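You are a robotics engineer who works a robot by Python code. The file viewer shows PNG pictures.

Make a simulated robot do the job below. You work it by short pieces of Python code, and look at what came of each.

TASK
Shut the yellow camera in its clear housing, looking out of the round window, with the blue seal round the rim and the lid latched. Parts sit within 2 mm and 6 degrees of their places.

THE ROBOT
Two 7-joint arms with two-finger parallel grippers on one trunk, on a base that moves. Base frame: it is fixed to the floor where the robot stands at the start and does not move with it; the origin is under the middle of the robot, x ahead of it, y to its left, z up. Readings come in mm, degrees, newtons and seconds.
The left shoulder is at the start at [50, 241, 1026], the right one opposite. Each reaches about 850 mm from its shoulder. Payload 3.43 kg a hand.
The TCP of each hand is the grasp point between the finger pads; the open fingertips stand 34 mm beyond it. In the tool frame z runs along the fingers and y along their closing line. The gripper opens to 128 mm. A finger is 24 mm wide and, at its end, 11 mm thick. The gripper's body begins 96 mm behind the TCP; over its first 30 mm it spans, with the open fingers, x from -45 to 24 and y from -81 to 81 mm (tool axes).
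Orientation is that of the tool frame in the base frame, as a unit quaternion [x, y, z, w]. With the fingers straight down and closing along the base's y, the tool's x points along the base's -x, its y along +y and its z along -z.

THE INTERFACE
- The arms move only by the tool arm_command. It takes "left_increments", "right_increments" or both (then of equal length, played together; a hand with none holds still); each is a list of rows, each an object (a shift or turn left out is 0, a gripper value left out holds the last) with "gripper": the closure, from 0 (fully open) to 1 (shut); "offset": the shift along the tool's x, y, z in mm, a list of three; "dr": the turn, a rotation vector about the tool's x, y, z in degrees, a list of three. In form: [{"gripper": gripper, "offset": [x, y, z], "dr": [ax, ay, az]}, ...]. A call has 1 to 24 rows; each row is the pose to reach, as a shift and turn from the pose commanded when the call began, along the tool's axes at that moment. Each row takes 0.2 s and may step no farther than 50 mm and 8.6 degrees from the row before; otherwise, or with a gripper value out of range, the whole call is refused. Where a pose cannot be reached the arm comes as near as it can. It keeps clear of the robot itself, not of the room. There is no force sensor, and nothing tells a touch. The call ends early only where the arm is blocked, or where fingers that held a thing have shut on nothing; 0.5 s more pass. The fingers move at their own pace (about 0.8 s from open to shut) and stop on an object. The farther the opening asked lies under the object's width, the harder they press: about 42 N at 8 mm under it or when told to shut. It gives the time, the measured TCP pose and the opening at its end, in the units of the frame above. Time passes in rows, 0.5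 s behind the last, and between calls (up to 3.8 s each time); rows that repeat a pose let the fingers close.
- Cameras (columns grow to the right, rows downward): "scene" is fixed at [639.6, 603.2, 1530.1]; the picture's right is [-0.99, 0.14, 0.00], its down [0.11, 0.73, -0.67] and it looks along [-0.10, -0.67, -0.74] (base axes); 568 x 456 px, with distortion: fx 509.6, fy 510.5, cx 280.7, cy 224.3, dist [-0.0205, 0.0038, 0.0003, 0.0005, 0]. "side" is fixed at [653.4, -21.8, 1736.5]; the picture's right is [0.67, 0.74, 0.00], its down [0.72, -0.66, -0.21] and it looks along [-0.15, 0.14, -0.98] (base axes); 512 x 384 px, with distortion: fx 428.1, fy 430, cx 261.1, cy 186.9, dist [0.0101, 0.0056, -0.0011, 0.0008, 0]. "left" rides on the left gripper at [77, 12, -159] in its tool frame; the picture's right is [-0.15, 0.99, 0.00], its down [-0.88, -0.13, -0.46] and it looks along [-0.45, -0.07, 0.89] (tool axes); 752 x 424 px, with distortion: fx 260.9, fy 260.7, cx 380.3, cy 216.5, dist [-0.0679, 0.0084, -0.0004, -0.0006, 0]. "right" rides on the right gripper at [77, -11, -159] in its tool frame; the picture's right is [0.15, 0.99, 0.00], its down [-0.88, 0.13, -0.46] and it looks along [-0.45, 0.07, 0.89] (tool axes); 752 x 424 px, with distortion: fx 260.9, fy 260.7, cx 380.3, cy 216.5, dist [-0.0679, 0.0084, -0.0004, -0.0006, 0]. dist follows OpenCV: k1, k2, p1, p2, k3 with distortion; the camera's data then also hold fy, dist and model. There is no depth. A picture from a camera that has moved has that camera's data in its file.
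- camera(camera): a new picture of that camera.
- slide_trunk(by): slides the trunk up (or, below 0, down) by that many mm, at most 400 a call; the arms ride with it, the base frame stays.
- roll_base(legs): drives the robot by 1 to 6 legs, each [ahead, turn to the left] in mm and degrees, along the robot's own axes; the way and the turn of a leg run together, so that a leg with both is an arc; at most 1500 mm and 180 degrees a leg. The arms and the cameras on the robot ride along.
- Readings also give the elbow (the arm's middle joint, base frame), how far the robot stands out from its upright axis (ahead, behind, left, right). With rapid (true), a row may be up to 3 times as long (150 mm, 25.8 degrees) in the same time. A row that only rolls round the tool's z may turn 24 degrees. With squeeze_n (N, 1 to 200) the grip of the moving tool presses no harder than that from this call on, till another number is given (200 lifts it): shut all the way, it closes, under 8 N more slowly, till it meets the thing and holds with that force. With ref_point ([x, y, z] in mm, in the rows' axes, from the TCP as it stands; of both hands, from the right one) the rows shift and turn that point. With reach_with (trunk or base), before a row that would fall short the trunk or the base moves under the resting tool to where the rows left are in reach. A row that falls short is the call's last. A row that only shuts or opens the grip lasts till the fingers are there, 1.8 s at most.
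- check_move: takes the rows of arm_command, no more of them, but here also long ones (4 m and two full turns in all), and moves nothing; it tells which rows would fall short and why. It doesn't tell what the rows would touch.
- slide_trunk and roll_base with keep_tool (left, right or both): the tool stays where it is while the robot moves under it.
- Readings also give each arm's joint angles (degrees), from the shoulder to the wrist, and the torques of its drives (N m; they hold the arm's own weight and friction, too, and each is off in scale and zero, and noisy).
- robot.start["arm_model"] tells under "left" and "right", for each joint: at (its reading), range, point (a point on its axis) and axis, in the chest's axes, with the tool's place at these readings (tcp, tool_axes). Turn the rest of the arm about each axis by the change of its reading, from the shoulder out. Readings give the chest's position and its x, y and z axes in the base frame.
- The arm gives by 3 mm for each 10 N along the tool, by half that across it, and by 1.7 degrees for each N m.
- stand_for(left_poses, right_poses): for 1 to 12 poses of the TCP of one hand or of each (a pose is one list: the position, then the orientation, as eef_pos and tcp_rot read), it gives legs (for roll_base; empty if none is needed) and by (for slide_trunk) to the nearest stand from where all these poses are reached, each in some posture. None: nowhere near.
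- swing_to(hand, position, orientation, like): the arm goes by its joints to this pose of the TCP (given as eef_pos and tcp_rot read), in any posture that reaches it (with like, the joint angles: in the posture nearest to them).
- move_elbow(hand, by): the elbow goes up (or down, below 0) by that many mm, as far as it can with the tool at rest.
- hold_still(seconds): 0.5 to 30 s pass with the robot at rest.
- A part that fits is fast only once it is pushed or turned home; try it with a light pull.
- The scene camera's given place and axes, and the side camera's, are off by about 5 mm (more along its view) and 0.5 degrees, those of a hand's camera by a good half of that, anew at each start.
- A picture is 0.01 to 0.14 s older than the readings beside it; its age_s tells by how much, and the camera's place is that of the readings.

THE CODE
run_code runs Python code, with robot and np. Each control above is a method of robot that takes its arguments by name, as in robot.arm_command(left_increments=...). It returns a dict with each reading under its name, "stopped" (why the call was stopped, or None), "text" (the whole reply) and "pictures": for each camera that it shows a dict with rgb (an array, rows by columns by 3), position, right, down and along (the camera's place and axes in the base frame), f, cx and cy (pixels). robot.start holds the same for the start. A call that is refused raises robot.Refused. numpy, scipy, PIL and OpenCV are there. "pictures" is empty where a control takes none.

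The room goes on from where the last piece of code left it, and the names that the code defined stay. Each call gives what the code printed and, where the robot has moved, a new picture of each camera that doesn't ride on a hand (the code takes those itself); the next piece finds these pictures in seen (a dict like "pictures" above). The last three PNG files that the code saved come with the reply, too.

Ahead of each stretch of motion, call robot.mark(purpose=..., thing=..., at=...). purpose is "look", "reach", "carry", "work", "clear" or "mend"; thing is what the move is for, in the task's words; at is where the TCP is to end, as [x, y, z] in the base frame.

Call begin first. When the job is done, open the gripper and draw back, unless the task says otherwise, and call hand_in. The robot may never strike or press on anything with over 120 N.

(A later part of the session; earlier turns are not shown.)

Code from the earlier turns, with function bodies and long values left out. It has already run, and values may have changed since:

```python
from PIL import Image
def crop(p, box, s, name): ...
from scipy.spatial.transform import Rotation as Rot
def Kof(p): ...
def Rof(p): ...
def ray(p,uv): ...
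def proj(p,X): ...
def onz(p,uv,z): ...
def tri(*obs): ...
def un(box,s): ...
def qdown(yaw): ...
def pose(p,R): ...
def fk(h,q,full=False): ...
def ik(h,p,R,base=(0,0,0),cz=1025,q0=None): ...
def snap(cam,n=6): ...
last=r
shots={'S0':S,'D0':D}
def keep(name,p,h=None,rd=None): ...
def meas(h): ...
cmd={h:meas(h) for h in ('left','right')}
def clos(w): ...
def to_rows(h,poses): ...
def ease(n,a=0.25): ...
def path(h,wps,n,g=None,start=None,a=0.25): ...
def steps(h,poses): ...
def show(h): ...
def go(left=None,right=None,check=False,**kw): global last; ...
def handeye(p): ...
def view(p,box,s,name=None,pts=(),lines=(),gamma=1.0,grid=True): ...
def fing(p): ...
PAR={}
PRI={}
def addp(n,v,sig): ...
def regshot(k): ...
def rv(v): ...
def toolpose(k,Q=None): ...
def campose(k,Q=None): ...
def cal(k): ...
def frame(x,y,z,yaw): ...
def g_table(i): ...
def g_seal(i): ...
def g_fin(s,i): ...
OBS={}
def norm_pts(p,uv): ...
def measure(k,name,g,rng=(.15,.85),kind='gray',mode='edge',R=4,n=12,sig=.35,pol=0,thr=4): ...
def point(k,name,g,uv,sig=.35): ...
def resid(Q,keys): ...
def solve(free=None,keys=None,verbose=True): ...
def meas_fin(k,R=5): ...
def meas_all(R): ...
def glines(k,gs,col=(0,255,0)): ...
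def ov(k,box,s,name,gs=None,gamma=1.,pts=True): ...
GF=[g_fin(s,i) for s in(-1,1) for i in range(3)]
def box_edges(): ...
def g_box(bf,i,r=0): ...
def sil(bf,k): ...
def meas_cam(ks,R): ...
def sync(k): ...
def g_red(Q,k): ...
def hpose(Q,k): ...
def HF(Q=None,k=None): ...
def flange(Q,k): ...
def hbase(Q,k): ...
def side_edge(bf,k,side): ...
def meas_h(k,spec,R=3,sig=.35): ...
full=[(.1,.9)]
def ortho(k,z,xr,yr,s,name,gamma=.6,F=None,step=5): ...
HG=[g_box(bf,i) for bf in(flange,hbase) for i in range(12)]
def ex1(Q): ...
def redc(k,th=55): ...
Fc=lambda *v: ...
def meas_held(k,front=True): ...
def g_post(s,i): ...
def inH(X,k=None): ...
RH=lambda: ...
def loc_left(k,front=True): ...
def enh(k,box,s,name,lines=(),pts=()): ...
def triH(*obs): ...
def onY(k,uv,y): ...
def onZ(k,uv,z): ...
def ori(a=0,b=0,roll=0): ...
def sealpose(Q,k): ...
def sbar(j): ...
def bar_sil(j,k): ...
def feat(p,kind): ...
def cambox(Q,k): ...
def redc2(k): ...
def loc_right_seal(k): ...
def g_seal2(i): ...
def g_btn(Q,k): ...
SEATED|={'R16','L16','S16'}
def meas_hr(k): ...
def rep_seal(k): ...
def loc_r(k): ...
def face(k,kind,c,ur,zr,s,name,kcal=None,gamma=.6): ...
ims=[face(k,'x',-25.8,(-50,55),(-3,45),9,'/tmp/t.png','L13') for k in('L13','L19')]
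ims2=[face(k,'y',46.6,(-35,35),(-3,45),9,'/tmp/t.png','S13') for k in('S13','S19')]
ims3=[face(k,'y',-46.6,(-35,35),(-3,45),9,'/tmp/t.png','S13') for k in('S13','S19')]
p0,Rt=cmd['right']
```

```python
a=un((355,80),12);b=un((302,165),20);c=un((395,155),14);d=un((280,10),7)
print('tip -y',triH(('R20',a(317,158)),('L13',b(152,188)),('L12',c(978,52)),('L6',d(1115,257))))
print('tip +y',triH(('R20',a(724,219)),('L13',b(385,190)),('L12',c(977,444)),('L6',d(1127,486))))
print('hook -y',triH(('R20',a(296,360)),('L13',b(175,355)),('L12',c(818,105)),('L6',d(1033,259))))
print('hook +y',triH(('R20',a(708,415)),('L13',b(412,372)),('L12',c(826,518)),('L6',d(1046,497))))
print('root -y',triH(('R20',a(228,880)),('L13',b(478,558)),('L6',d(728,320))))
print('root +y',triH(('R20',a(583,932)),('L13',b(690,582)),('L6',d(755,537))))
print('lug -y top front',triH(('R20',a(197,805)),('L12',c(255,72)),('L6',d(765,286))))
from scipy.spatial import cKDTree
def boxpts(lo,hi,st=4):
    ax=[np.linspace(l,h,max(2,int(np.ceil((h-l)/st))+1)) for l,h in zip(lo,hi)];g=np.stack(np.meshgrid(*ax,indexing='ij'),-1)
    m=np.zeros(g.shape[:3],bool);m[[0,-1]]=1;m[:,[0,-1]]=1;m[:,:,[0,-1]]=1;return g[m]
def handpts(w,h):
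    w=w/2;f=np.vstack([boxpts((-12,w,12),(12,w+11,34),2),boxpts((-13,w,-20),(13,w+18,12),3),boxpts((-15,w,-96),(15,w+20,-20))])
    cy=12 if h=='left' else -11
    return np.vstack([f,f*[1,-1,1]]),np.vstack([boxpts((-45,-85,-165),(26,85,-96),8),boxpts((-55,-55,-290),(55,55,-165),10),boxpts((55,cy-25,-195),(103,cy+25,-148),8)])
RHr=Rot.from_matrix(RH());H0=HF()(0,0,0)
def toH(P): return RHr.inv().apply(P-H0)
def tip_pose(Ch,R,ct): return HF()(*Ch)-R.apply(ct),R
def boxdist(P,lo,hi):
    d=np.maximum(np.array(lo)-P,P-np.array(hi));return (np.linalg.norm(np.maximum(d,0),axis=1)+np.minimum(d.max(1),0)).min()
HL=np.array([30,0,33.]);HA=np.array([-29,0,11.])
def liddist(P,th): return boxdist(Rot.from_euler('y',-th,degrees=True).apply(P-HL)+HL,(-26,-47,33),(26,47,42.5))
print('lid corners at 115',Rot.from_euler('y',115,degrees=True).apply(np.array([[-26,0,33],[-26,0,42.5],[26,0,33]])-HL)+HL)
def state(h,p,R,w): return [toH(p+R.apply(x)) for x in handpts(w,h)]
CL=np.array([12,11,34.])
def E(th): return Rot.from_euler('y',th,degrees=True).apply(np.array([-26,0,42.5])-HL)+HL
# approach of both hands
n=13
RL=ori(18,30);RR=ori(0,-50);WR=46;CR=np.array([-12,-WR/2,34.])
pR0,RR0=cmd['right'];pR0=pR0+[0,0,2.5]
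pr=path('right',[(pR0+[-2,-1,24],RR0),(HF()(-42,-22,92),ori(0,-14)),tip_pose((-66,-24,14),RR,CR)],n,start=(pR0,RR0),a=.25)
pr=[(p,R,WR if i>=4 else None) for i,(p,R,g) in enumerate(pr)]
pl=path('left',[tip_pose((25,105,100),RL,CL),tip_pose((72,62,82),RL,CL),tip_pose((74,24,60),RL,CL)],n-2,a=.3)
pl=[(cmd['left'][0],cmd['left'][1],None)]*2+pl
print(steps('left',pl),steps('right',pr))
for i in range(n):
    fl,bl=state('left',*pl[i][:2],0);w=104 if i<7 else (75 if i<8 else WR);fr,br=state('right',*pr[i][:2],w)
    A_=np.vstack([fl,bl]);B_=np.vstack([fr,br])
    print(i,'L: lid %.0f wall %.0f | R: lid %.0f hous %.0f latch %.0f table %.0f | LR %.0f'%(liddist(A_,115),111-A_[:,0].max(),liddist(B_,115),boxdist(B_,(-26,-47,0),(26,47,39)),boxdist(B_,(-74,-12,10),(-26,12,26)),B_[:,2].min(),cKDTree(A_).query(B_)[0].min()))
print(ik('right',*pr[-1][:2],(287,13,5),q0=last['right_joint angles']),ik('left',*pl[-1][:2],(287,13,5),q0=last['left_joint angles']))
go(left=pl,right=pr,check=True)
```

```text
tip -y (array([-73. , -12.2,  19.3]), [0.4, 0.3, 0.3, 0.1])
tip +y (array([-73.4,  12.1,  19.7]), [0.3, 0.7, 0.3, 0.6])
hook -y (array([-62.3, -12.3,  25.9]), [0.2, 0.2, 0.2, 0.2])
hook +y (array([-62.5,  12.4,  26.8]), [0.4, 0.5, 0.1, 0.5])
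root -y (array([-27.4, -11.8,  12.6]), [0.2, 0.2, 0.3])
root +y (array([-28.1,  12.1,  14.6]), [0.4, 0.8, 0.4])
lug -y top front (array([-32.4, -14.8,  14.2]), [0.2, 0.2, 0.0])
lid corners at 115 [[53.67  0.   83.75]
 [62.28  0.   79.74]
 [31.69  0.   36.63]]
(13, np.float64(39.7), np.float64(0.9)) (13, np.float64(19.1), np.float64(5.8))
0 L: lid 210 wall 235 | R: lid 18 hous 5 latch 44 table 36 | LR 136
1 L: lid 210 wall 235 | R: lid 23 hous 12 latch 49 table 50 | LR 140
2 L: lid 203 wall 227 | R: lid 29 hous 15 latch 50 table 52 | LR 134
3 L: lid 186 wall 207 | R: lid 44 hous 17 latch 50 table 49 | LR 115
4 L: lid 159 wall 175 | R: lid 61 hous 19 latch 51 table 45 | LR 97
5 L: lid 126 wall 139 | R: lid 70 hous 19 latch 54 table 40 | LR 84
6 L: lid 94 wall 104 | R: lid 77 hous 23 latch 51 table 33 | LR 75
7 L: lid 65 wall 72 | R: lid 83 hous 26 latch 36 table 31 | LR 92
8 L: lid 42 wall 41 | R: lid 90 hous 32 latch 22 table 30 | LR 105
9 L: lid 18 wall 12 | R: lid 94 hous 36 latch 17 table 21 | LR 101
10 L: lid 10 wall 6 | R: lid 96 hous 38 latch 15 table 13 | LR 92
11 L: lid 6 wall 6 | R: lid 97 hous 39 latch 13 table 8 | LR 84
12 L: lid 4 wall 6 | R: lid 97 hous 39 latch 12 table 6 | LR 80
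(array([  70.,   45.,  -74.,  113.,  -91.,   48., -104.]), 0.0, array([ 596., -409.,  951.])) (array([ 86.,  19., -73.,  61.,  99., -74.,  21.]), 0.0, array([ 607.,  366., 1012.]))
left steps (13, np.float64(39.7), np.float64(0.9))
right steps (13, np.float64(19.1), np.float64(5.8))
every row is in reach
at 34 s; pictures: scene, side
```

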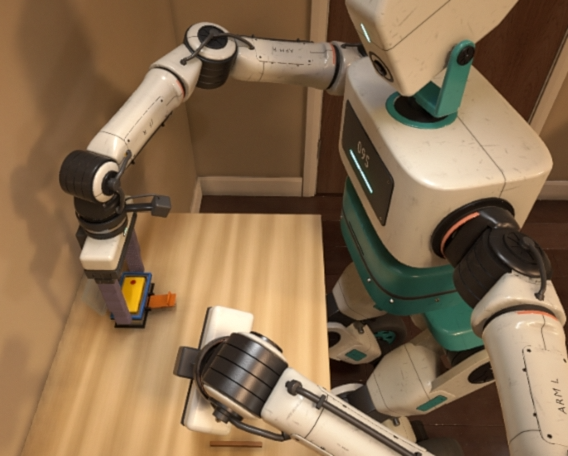

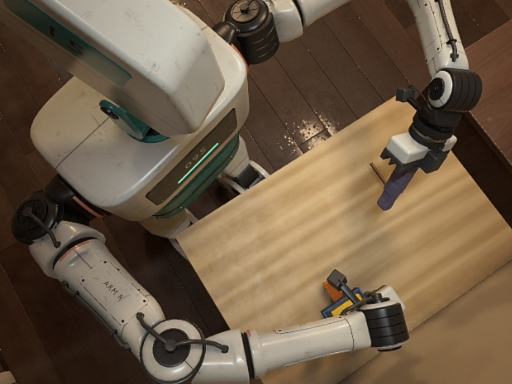

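```python
def handpts(w,h):
    w=w/2;f=np.vstack([boxpts((-12,w,12),(12,w+11,34),2),boxpts((-13,w,-20),(13,w+18,12),3),boxpts((-15,w,-96),(15,w+20,-20))])
    cy=12 if h=='left' else -11
    return np.vstack([f,f*[1,-1,1]]),np.vstack([boxpts((-30,-85,-165),(28,85,-96),8),boxpts((-48,-30,-165),(-28,30,-96),8),boxpts((-58,-50,-290),(58,50,-165),10),boxpts((55,cy-25,-195),(103,cy+25,-148),8)])
n=14;RL=ori(20,30)
pr=path('right',[(pR0+[-2,-1,24],RR0),(HF()(-42,-24,92),ori(0,-14)),tip_pose((-66,-24,14),RR,CR)],n,start=(pR0,RR0),a=.25)
pr=[(p,R,WR if i>=5 else None) for i,(p,R,g) in enumerate(pr)]
pl=path('left',[tip_pose((25,112,100),RL,CL),tip_pose((70,68,82),RL,CL),tip_pose((74,24,61),RL,CL)],n-1,a=.35)
pl=[(cmd['left'][0],cmd['left'][1],None)]+pl
ok=True
for i in range(n):
  for w in ([104] if i<4 else [104,WR] if i<10 else [WR]):
    fl,bl=state('left',*pl[i][:2],0);fr,br=state('right',*pr[i][:2],w)
    A_=np.vstack([fl,bl]);B_=np.vstack([fr,br])
    v=(liddist(A_,115),111-A_[:,0].max(),liddist(B_,115),boxdist(B_,(-26,-47,0),(26,47,39)),boxdist(B_,(-74,-12,10),(-26,12,27)),B_[:,2].min(),cKDTree(A_).query(B_)[0].min())
    print(i,w,np.round(v));ok&=min(v)>3 and v[1]>11
assert ok
robot.mark(purpose='clear',thing='blue seal',at=(pR0+[0,0,24]).tolist())
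r=go(right=[(pR0,RR0,None),(pR0,RR0,104)])
keep('R21',snap('right'),'right');regshot('R21')
assert last['right_grip_width']>100
robot.mark(purpose='reach',thing='lid and latch',at=pl[-1][0].tolist())
r=go(left=pl,right=pr)
def allpics(i):
    keep(f'L{i}',snap('left'),'left');regshot(f'L{i}');keep(f'R{i}',snap('right'),'right');regshot(f'R{i}');keep(f'S{i}',snap('scene'));keep(f'D{i}',snap('side'))
allpics(22)
view(shots['L22'],(270,40,490,240),5,'a.png',gamma=.7);view(shots['R22'],(290,140,520,310),5,'b.png',gamma=.7);view(shots['D22'],(300,260,420,370),8,'c.png',gamma=.7)
```

```text
0 104 [210. 236.  18.   5.  44.  35. 134.]
1 104 [205. 230.  22.  11.  48.  48. 134.]
2 104 [194. 216.  27.  15.  50.  53. 125.]
3 104 [176. 195.  40.  17.  49.  50. 108.]
4 104 [152. 167.  56.  20.  48.  47.  96.]
4 46 [152. 167.  54.  13.  36.  52. 110.]
5 104 [122. 135.  67.  21.  51.  43.  86.]
5 46 [122. 135.  65.  13.  37.  50. 108.]
6 104 [ 94. 105.  74.  22.  54.  37.  78.]
6 46 [ 94. 105.  72.  16.  34.  47. 105.]
7 104 [70. 78. 80. 26. 50. 29. 83.]
7 46 [ 70.  78.  79.  22.  31.  42. 104.]
8 104 [48. 51. 87. 30. 46. 20. 98.]
8 46 [ 48.  51.  86.  28.  26.  36. 101.]
9 104 [22. 25. 93. 35. 43. 11. 98.]
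9 46 [22. 25. 91. 34. 21. 28. 98.]
10 46 [ 8. 17. 94. 37. 17. 19. 95.]
11 46 [ 7. 15. 96. 38. 14. 12. 90.]
12 46 [ 5. 14. 97. 39. 13.  8. 86.]
13 46 [ 4. 14. 97. 39. 12.  6. 84.]
right steps (2, np.float64(2.5), np.float64(0.0))
right pos [823.7  66.9 843.5] cmd [826.3  66.9 843.9] rot err [-0.13 -0.09 -0.06] w 103.6 q [106.2, 0.7, -108.4, 59.4, -67.1, 83.1, -111.2] tau [16.01, 0.32, 5.37, -2.61, 0.03, 0.14, 0.17]
t 34.6 stopped None chest [287.3, 11.6, 1026.8]
left steps (14, np.float64(36.2), np.float64(0.5))
right steps (14, np.float64(19.2), np.float64(5.4))
left pos [900.9  87.3 879.1] cmd [901.7  86.7 878.3] rot err [0.01 0.07 0.07] w 0.0 q [97.4, 21.8, -94.7, 63.8, 117.2, -61.6, 17.6] tau [20.57, -0.12, 9.48, -1.2, 0.29, 0.67, -0.08]
right pos [738.8  41.1 836.4] cmd [741.9  44.2 833.9] rot err [-0.55  0.26  0.03] w 66.7 q [94.4, 45.9, -102.1, 113.7, -78.4, 32.0, -106.1] tau [10.55, -2.62, 5.84, -0.16, -0.01, -0.98, 0.23]
t 38.3 stopped None chest [287.2, 12.7, 1025.2]
at 39 s; pictures: scene, side, a.png, b.png, c.png
```

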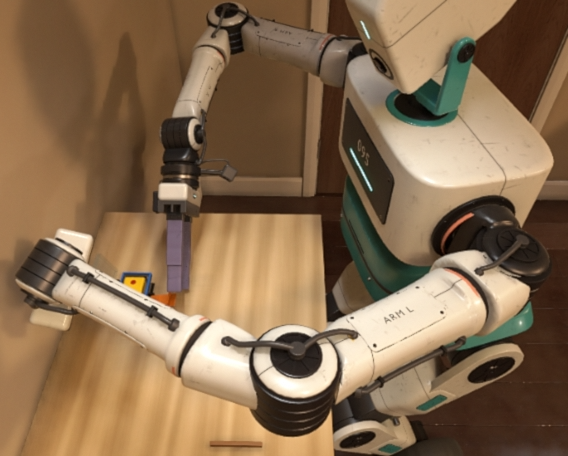

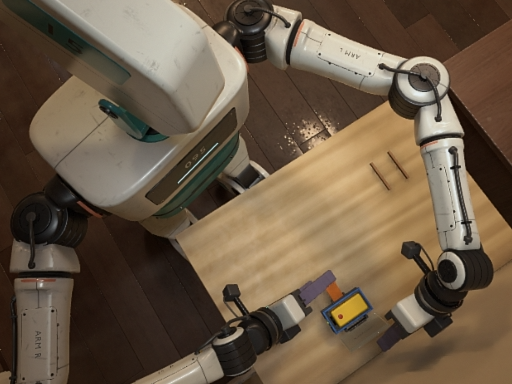

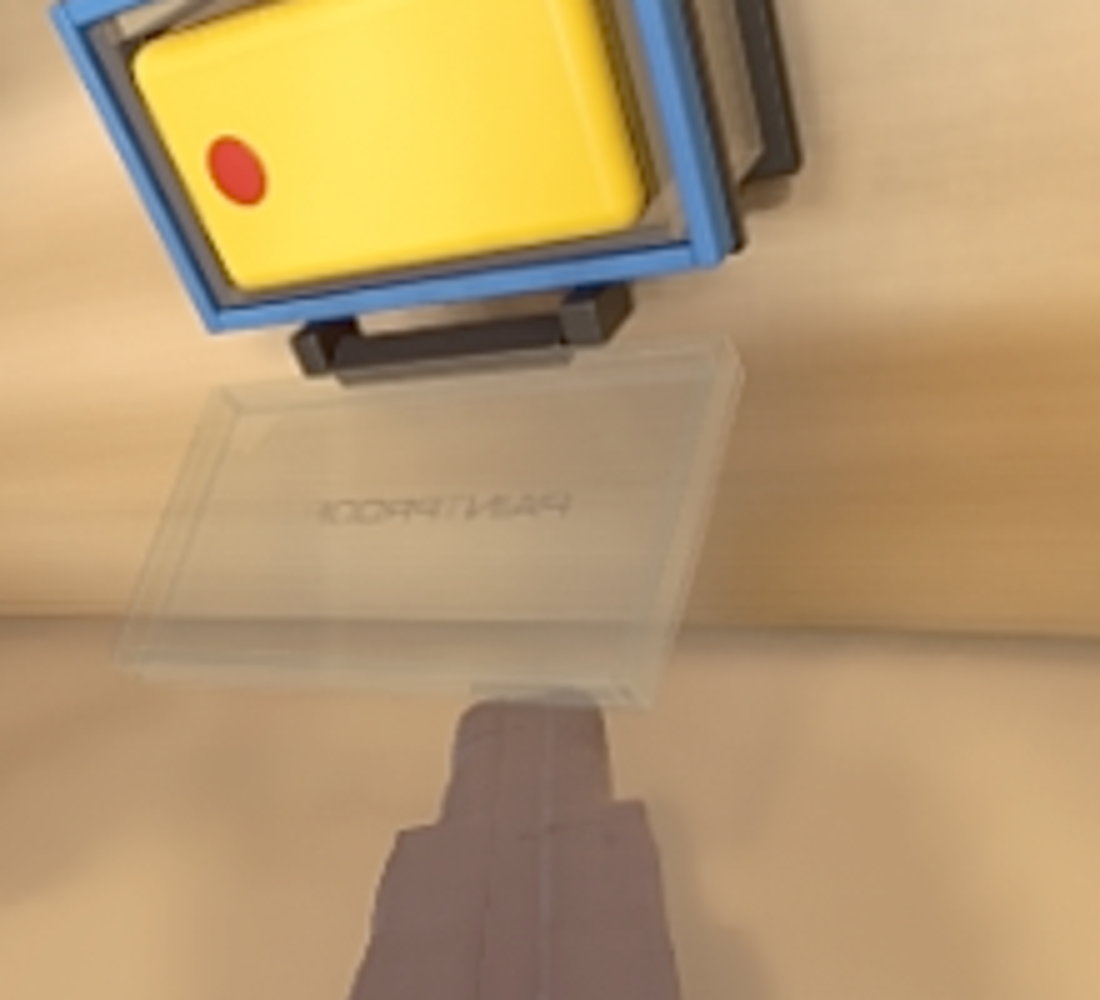

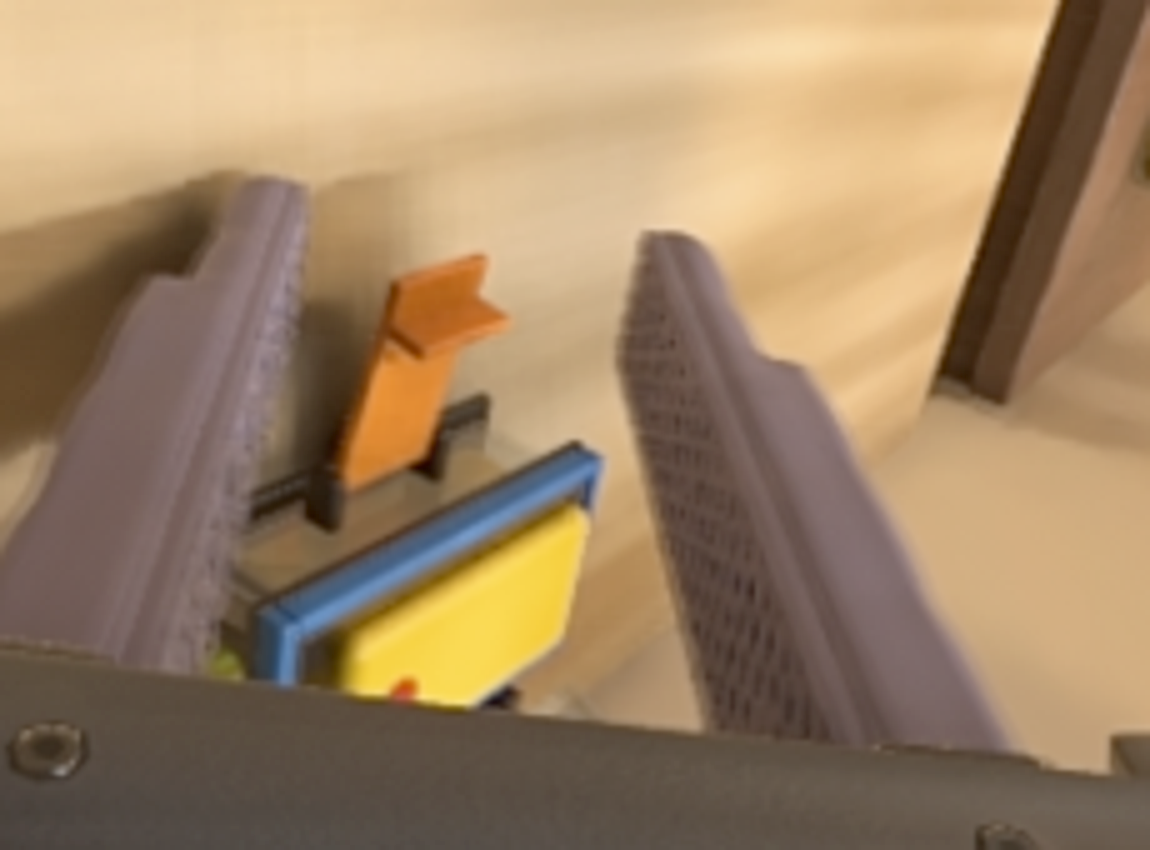

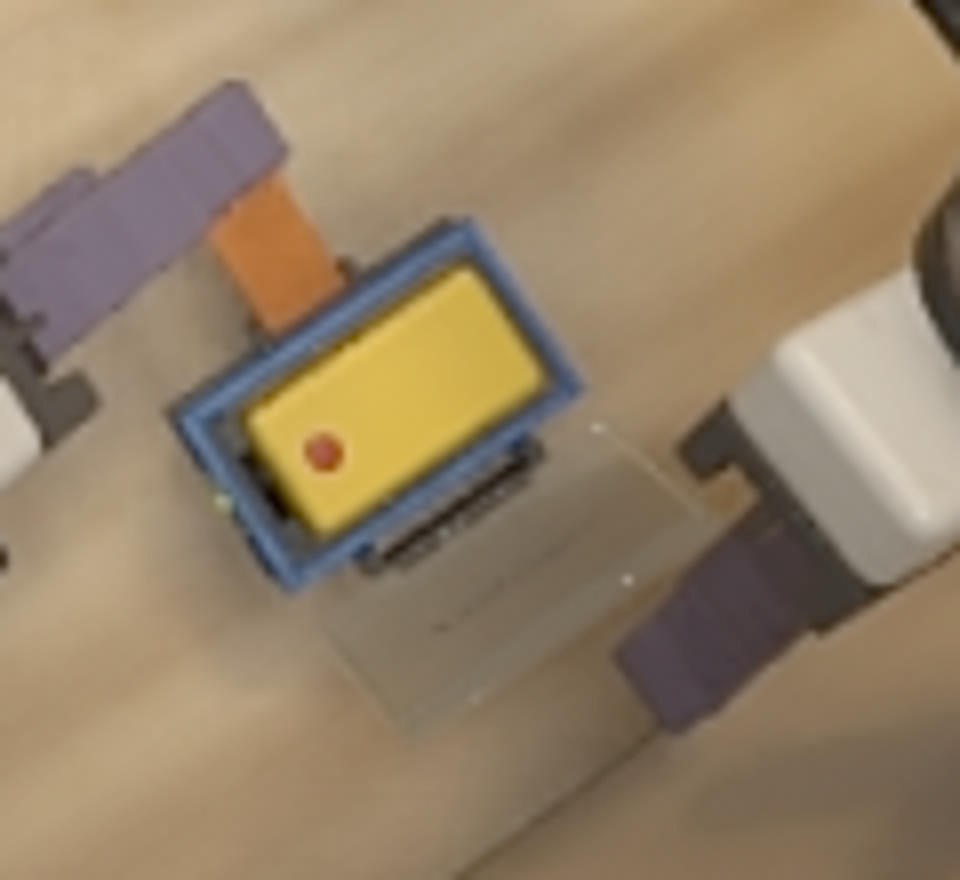

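```python
r0=robot.camera(camera='right');print(r0.keys(),r0['text'])
rr=robot.check_move(right_increments=[{'offset':[0,0,0]}]);print(rr.keys())
keep('R23',snap('right'),'right');regshot('R23');print(shots['R23']['tcp_c'],shots['R22']['tcp_c'],cmd['right'][0])
def latchbox(phi):
    Rl=Rot.from_euler('y',-phi,degrees=True).as_matrix()
    return [lambda Q,k:(HF(Q,k)(*(HA+Rl@[0,0,21.5])),rv([0,0,hpose(Q,k)[2]])@Rl,np.array([1.5,12,23.5])),lambda Q,k:(HF(Q,k)(*(HA+Rl@[5.5,0,35.5])),rv([0,0,hpose(Q,k)[2]])@Rl,np.array([4,12,1.5]))]
def lidbox(th):
    Rl=Rot.from_euler('y',th,degrees=True).as_matrix()
    return [lambda Q,k:(HF(Q,k)(*(HL+Rl@([0,0,37.75]-HL))),rv([0,0,hpose(Q,k)[2]])@Rl,np.array([26,47,4.75]))]
BX=lambda bs:[g_box(b_,i) for b_ in bs for i in range(12)]
ov('R23',(290,140,520,310),5,'a.png',BX(latchbox(80))+GF+HG,gamma=.7)
ov('L22',(270,10,490,220),5,'b.png',BX(lidbox(115))+HG,gamma=.7)
```

```text
dict_keys(['stopped', 'text', 'taken', 'pictures']) taken
dict_keys(['stopped', 'text', 'every row is in reach', 'pictures'])
[740.2   45.23 833.26] [740.2   45.23 833.26] [741.91  44.21 833.87]
at 39 s; pictures: scene, side, a.png, b.png
```

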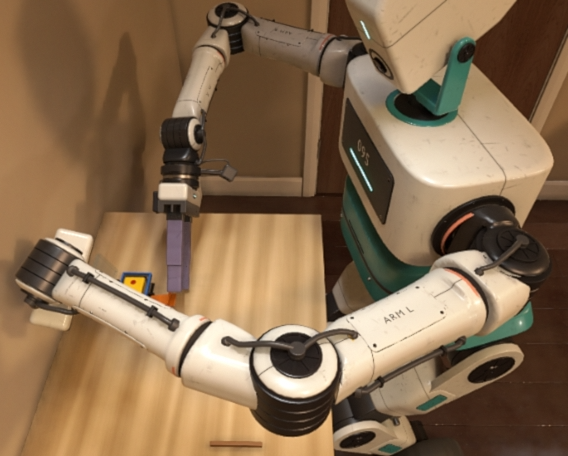

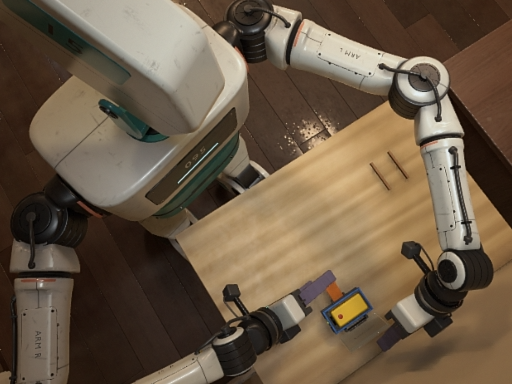

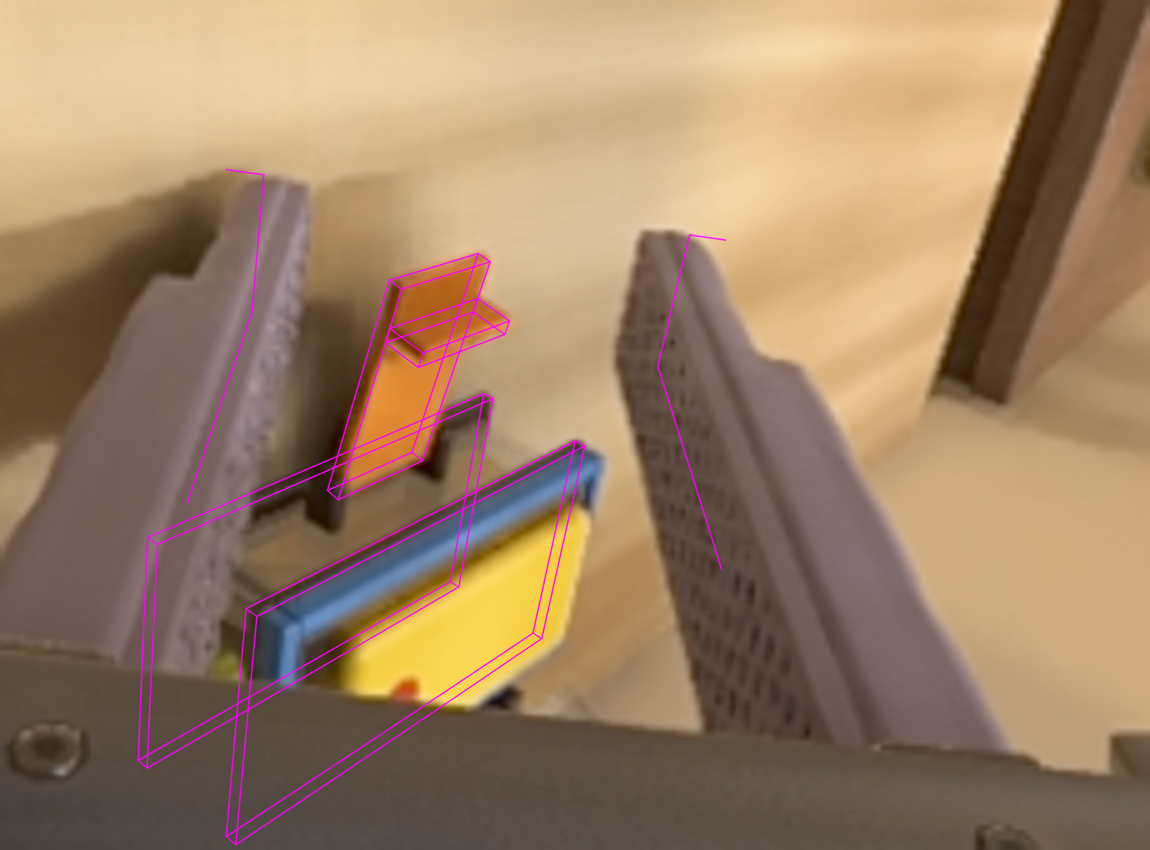

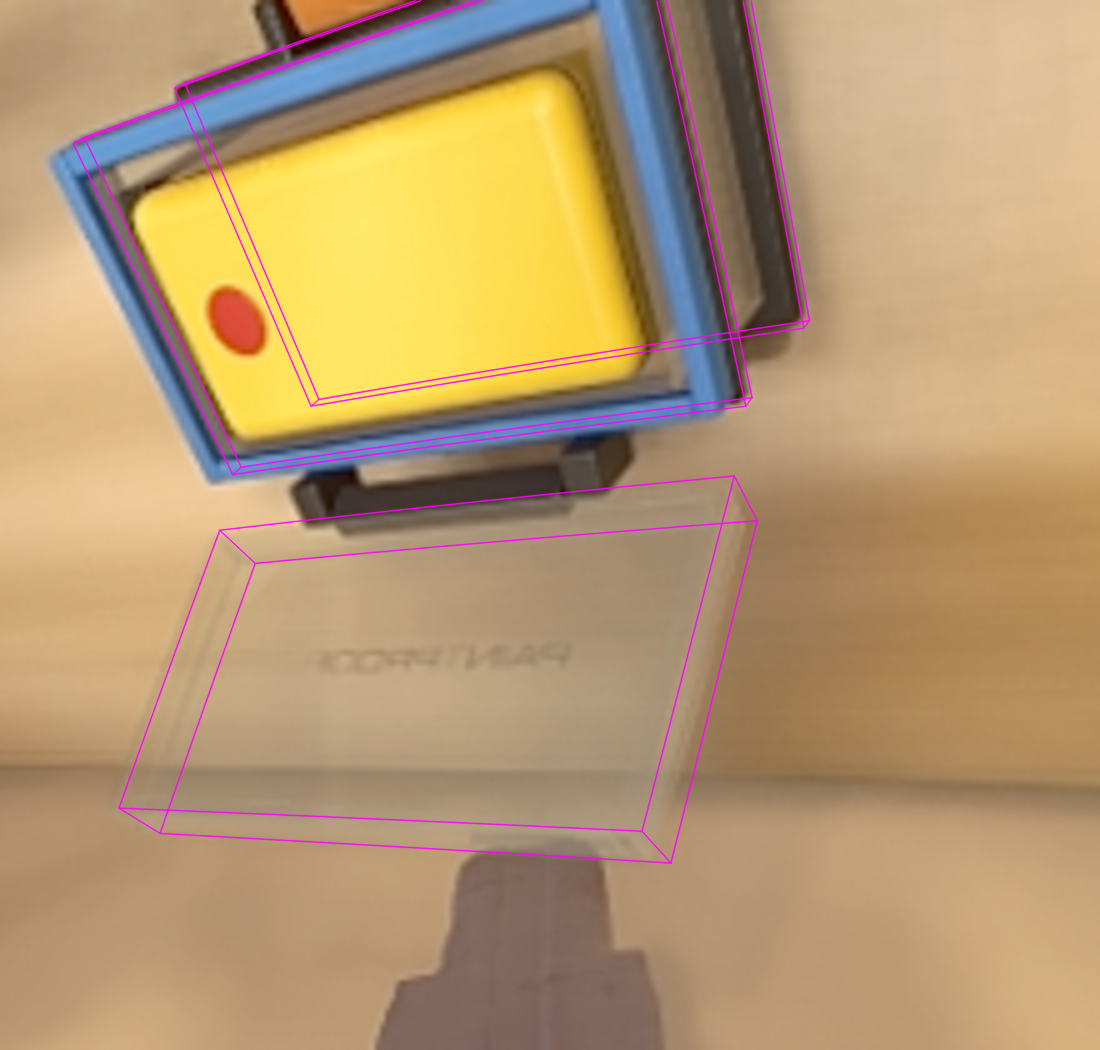

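```python
def lidpt(th,x,z=42.3): return Rot.from_euler('y',th,degrees=True).apply(np.array([x,0,z])-HL)+HL
pl=[]
for th,a_,d_ in [(115,20,19.5),(108,19,18),(99,17,16.5),(88,14,15),(75,11,0),(60,8,0),(44,5,0),(29,3,0),(16,1.5,0),(8,.5,0),(4,0,0)]:
    C=lidpt(th,-26)+d_*np.array([np.sin(np.radians(a_)),0,-np.cos(np.radians(a_))]) if d_ else lidpt(th,-12)
    C[1]=24;pl.append(tip_pose(C,ori(a_,30),CL)+(None,))
    A_=np.vstack(state('left',*pl[-1][:2],0));B_=np.vstack(state('right',*cmd['right'],55))
    print(th,C,'lid %.1f wall %.0f LR %.0f'%(liddist(A_,th),111-A_[:,0].max(),cKDTree(A_).query(B_)[0].min()))
pr=[(cmd['right'][0],cmd['right'][1],WR)]*len(pl)
robot.mark(purpose='work',thing='lid',at=pl[-1][0].tolist())
r=go(left=pl,right=pr,squeeze_n=200)
allpics(24)
view(shots['L24'],(280,80,460,240),6,'a.png',gamma=.7);view(shots['R24'],(320,160,470,290),8,'b.png',gamma=.7);view(shots['D24'],(300,260,420,370),8,'c.png',gamma=.7)
```

```text
115 [68.76 24.   61.5 ] lid -0.7 wall 20 LR 81
108 [62.01 24.   66.37] lid -0.5 wall 26 LR 81
99 [52.77 24.   71.08] lid -0.7 wall 31 LR 82
88 [40.97 24.   74.74] lid -0.2 wall 37 LR 83
75 [28.11 24.   75.98] lid -0.2 wall 43 LR 84
60 [17.05 24.   74.02] lid -0.2 wall 46 LR 80
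44 [ 6.25 24.   68.87] lid -0.2 wall 48 LR 70
29 [-2.23 24.   61.5 ] lid -0.2 wall 51 LR 62
16 [-7.81 24.   53.52] lid -0.2 wall 53 LR 56
8 [-10.3   24.    48.05] lid -0.2 wall 53 LR 54
4 [-11.25  24.    45.21] lid -0.2 wall 52 LR 53
left steps (11, np.float64(11.0), np.float64(3.0))
right steps (11, np.float64(0.0), np.float64(0.0))
left pos [830.3  99.  863.4] cmd [830.1  97.9 860.5] rot err [ 0.11 -0.1   0.15] w 0.0 q [96.6, 22.4, -94.5, 65.2, 123.0, -76.8, 25.9] tau [19.15, -0.38, 9.02, -1.41, 0.33, 0.21, -0.11]
right pos [740.   44.3 834.8] cmd [741.9  44.2 833.9] rot err [-0.05  0.07  0.09] w 46.5 q [93.8, 45.5, -102.8, 113.4, -78.8, 30.7, -106.5] tau [12.41, -1.74, 6.96, -0.48, 0.15, -0.69, 0.21]
t 41.9 stopped None chest [286.6, 11.2, 1028.9]
at 42 s; pictures: scene, side, a.png, b.png, c.png
```

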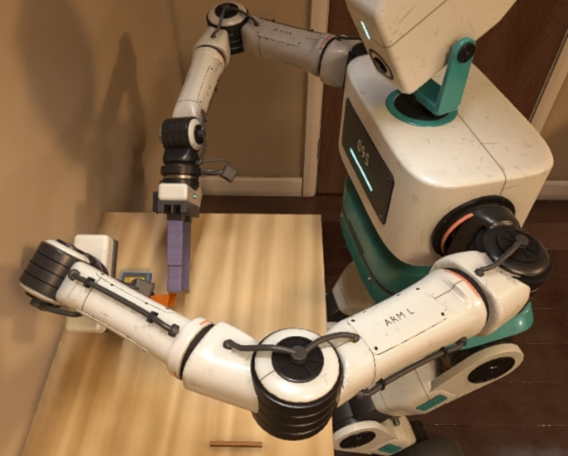

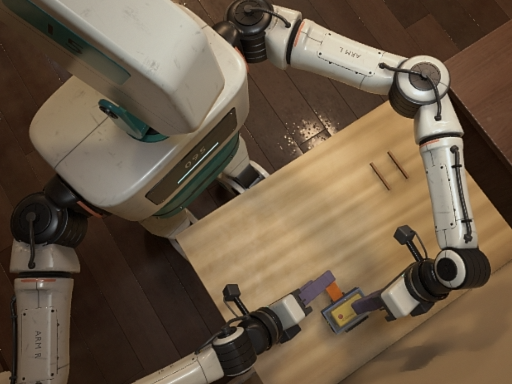

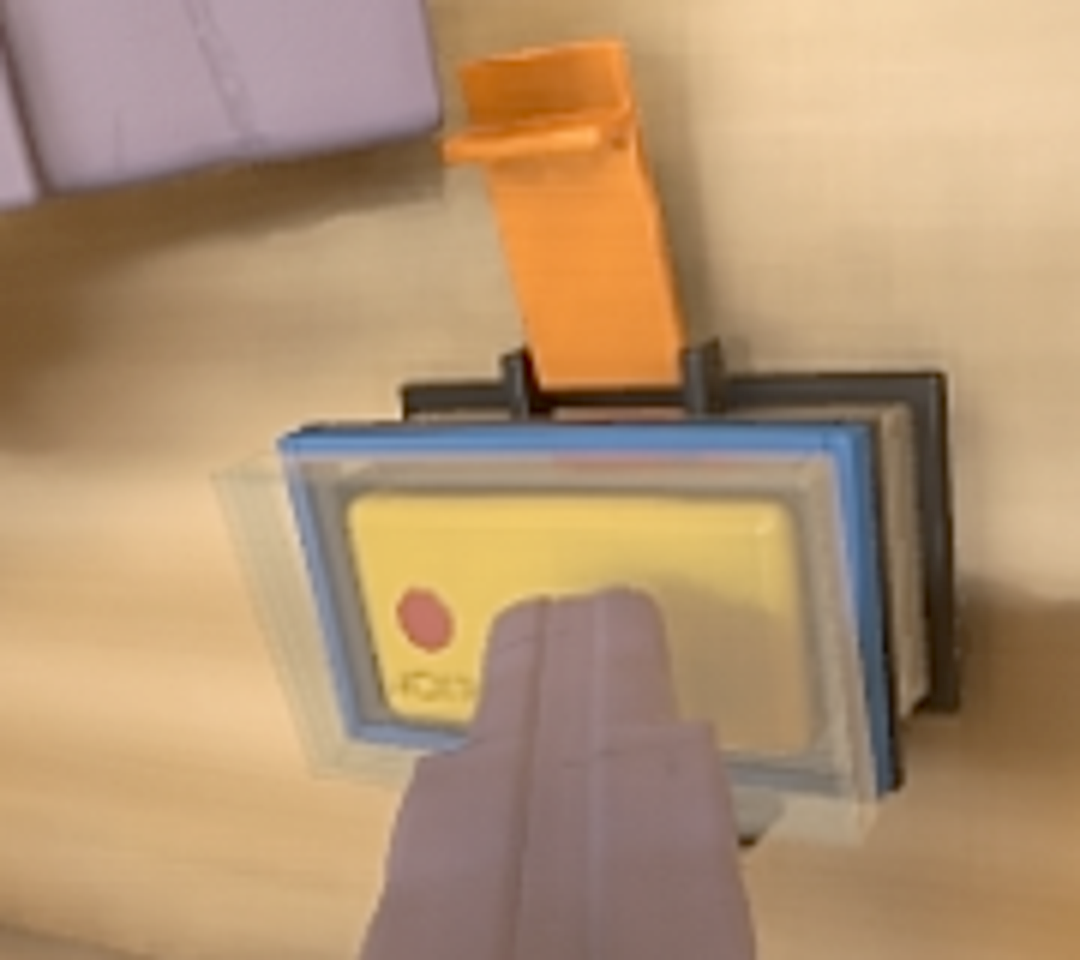

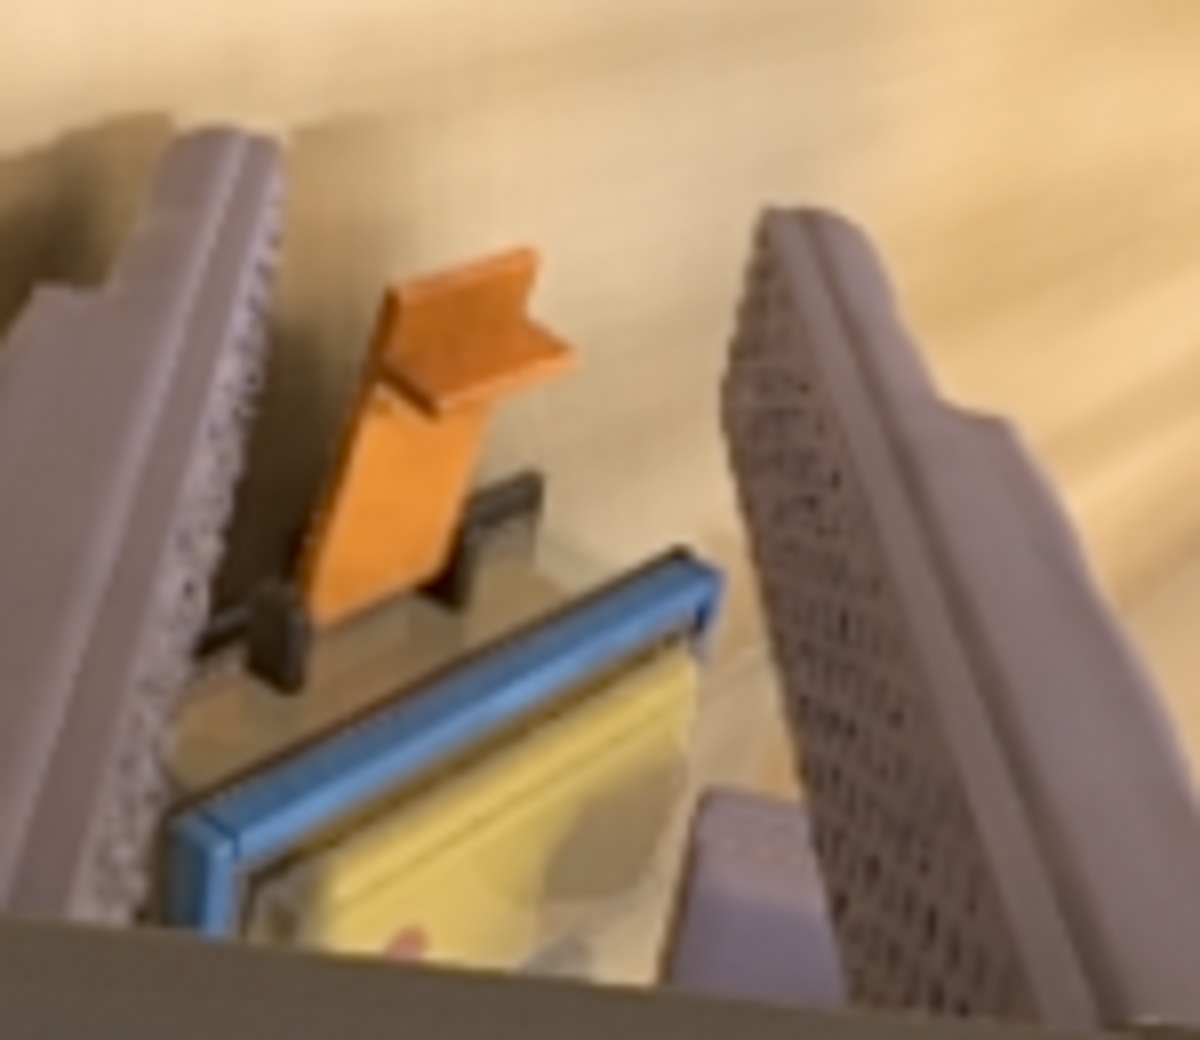

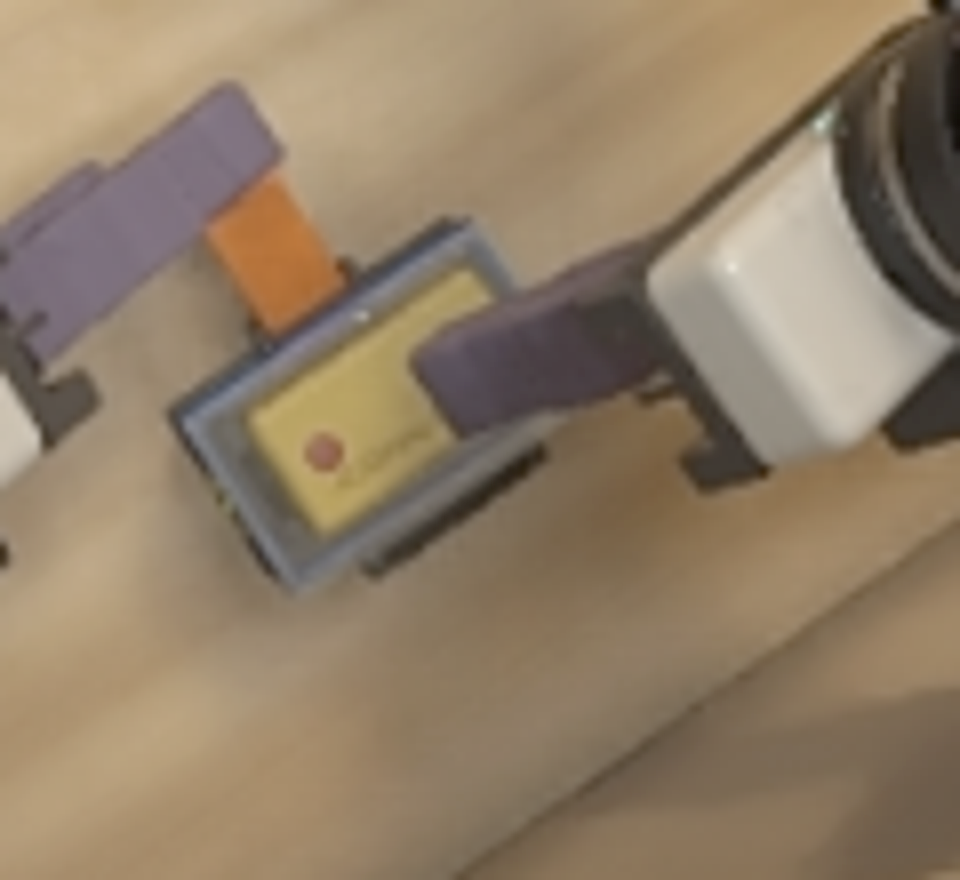

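```python
def locLR(i):
    k=f'L{i}';PRI['n'+k]=(np.zeros(6),np.array([.9,.9,.9,.12,.12,.12]));SEATED.add(k)
    for R in(3,2):
        meas_h(k,[(hbase,'-x',[(.03,.18),(.7,.95)]),(hbase,'+y',full)],R,.25)
        point(k,'red',g_btn,redc2(k),.3)
        solve(['n'+k],[kk for kk in OBS if kk[0]==k],verbose=False)
    T,A=toolpose(k);print('left corner',inH(T+A@CL),'a-c',RH().T@(T-cmd['left'][0]))
    k=f'R{i}';T,A=toolpose(k);print('right corner',inH(T+A@CR),'a-c',RH().T@(T-cmd['right'][0]))
locLR(24)
def lidov(k,box,s,name,ths,phi=None):
    cols=[(255,0,255),(0,255,0),(0,0,255),(255,0,0)];L=[]
    for th,c in zip(ths,cols): L+=glines(k,BX(lidbox(th)),c)
    if phi is not None: L+=glines(k,BX(latchbox(phi)),(0,255,255))
    view(cal(k),box,s,name,lines=L,gamma=.8)
lidov('L24',(305,130,450,230),9,'a.png',[0,9]);enh('L24',(305,130,450,230),9,'b.png')
ov('D24',(310,270,390,345),12,'c.png',HG,gamma=.7)
```

```text
left corner [-11.34  25.32  47.97] a-c [-0.09  1.24  2.78]
right corner [-67.93 -23.69  14.18] a-c [-1.92  0.33  0.19]
at 42 s; pictures: a.png, b.png, c.png
```

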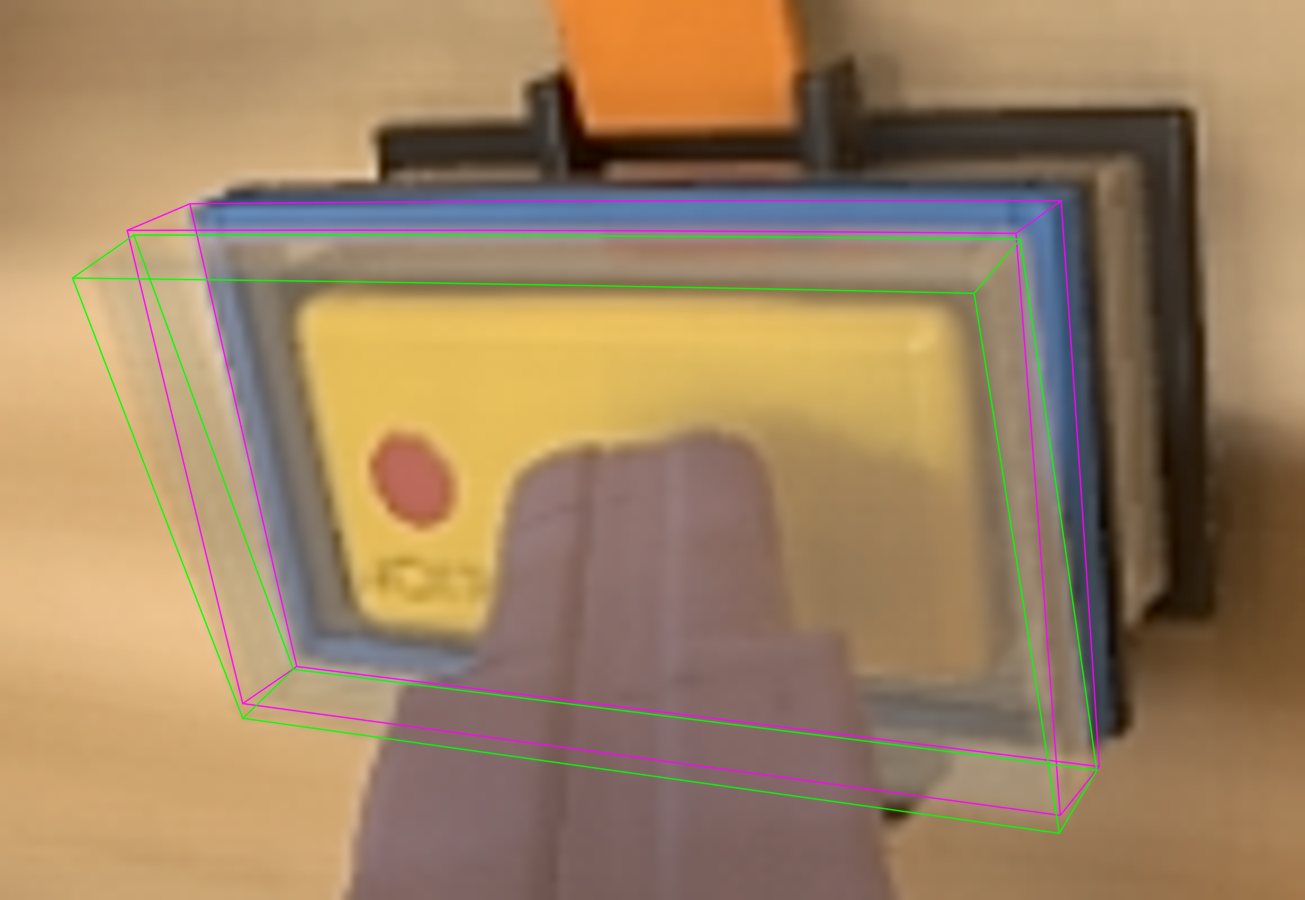

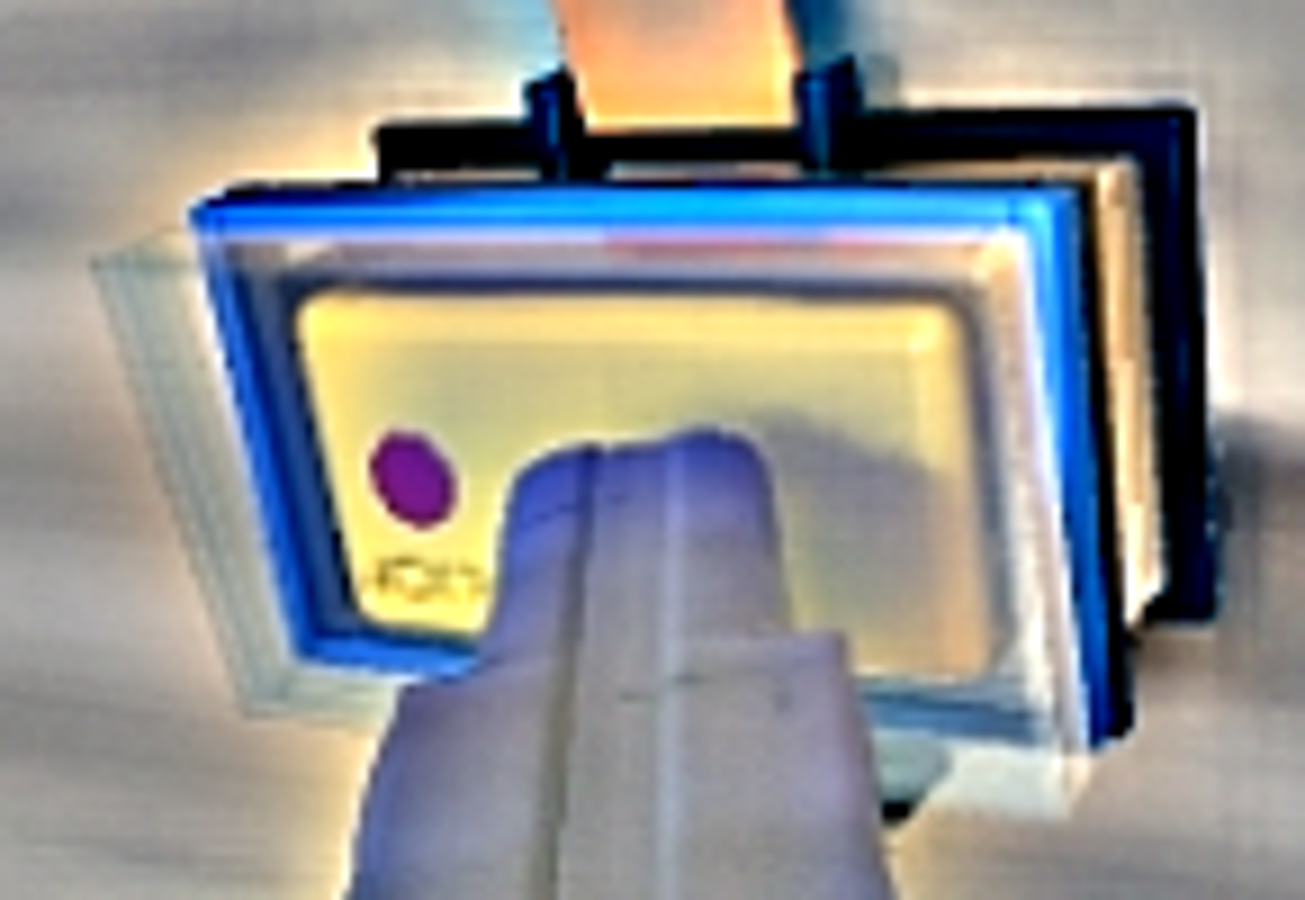

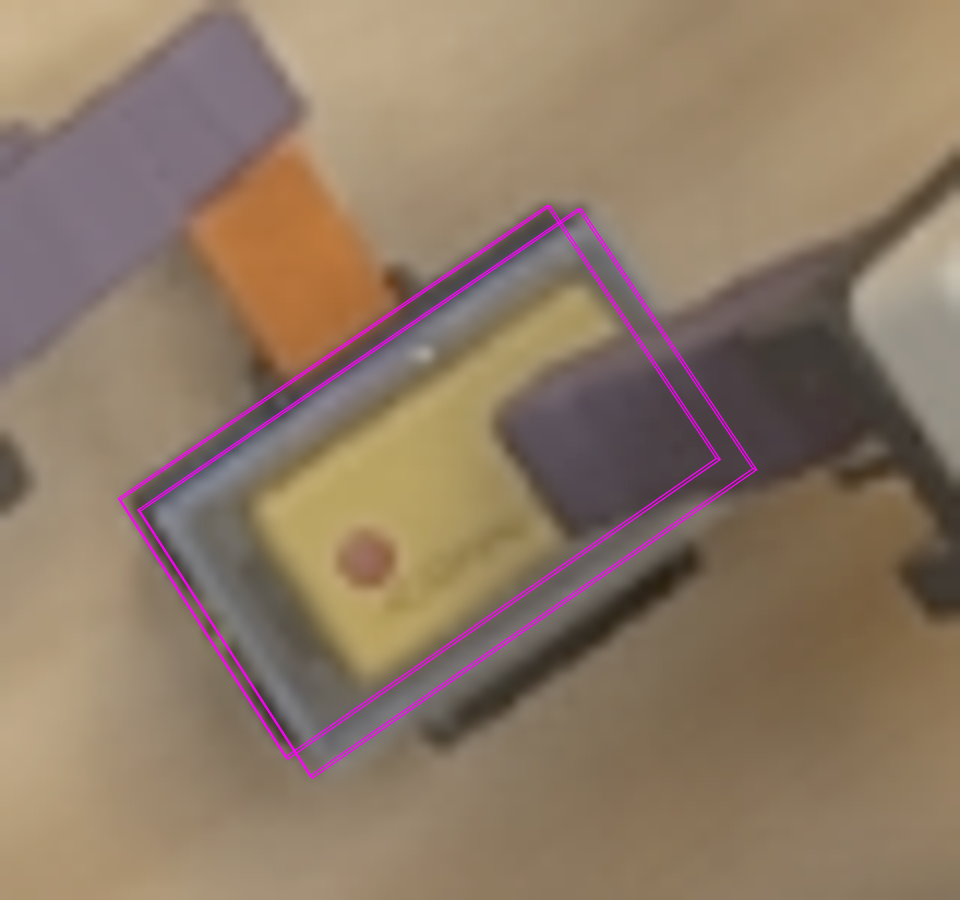

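```python
def latch_pose(phi,yc,rho=38,push=0):
    f=np.radians(phi);x=HA[0]-rho*np.sin(f)-1.5*np.cos(f);z=HA[2]+rho*np.cos(f)-1.5*np.sin(f)
    return tip_pose((x+1.9+push,yc-.3,z-.839*(yc+12)-.2),RR,CR)+(None,)
pr=[tip_pose((-64.8,-17,12),RR,CR)+(None,),tip_pose((-64.8,-7.5,11.8),RR,CR)+(None,)]+[latch_pose(*v) for v in[(69,-1),(56,3),(42,4),(30,4),(24,4)]]
p0,Rl=cmd['left']
pl=[(p0+RH()@[-.7*d/8.5,0,-d],Rl,None) for d in(2.5,5,7,8.5,8.5,8.5,8.5)]
fin_=[latch_pose(0,4,40,4)]
for q in pr+fin_:
    A_=np.vstack(state('left',*pl[-1][:2],0));B_=np.vstack(state('right',*q[:2],WR))
    print('table %.1f hous %.1f LR %.0f'%(B_[:,2].min(),boxdist(B_,(-26,-47,0),(26,47,43)),cKDTree(A_).query(B_)[0].min()))
go(left=pl+pl[-1:],right=pr+fin_,check=True)
robot.mark(purpose='work',thing='lid and latch',at=fin_[0][0].tolist())
r=go(left=pl,right=pr)
allpics(25);locLR(25)
lidov('L25',(295,105,450,230),8,'a.png',[0],24);view(shots['L25'],(295,105,450,230),8,'b.png',gamma=.7);view(shots['R25'],(320,150,470,290),8,'c.png',gamma=.7)
```

```text
table 3.6 hous 37.7 LR 51
table 3.4 hous 36.0 LR 51
table 5.4 hous 34.1 LR 45
table 9.8 hous 30.5 LR 38
table 16.2 hous 24.9 LR 34
table 21.1 hous 19.6 LR 32
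table 23.1 hous 16.9 LR 28
table 28.9 hous -2.4 LR 9
left steps (8, np.float64(2.5), np.float64(0.0))
right steps (8, np.float64(20.2), np.float64(0.0))
every row is in reach
left steps (7, np.float64(2.5), np.float64(0.0))
right steps (7, np.float64(9.5), np.float64(0.0))
left pos [829.7  98.9 857.5] cmd [829.4  98.  852. ] rot err [-0.01 -0.2   0.18] w 0.0 q [96.0, 22.6, -94.4, 65.6, 122.6, -76.2, 25.7] tau [15.64, -0.69, 6.05, -1.06, -0.15, 0.11, -0.04]
right pos [766.   68.1 851.6] cmd [768.   68.2 851.4] rot err [-0.05  0.08  0.34] w 46.5 q [93.7, 39.9, -99.4, 106.1, -75.0, 33.8, -108.5] tau [13.1, -1.88, 7.55, -0.8, 0.09, -0.81, 0.24]
t 43.5 stopped None chest [286.1, 11.3, 1028.9]
left corner [-11.55  24.35  42.93] a-c [0.25 0.42 6.26]
right corner [-46.09   3.83  31.38] a-c [-2.14  0.15 -0.09]
at 44 s; pictures: scene, side, a.png, b.png, c.png
```

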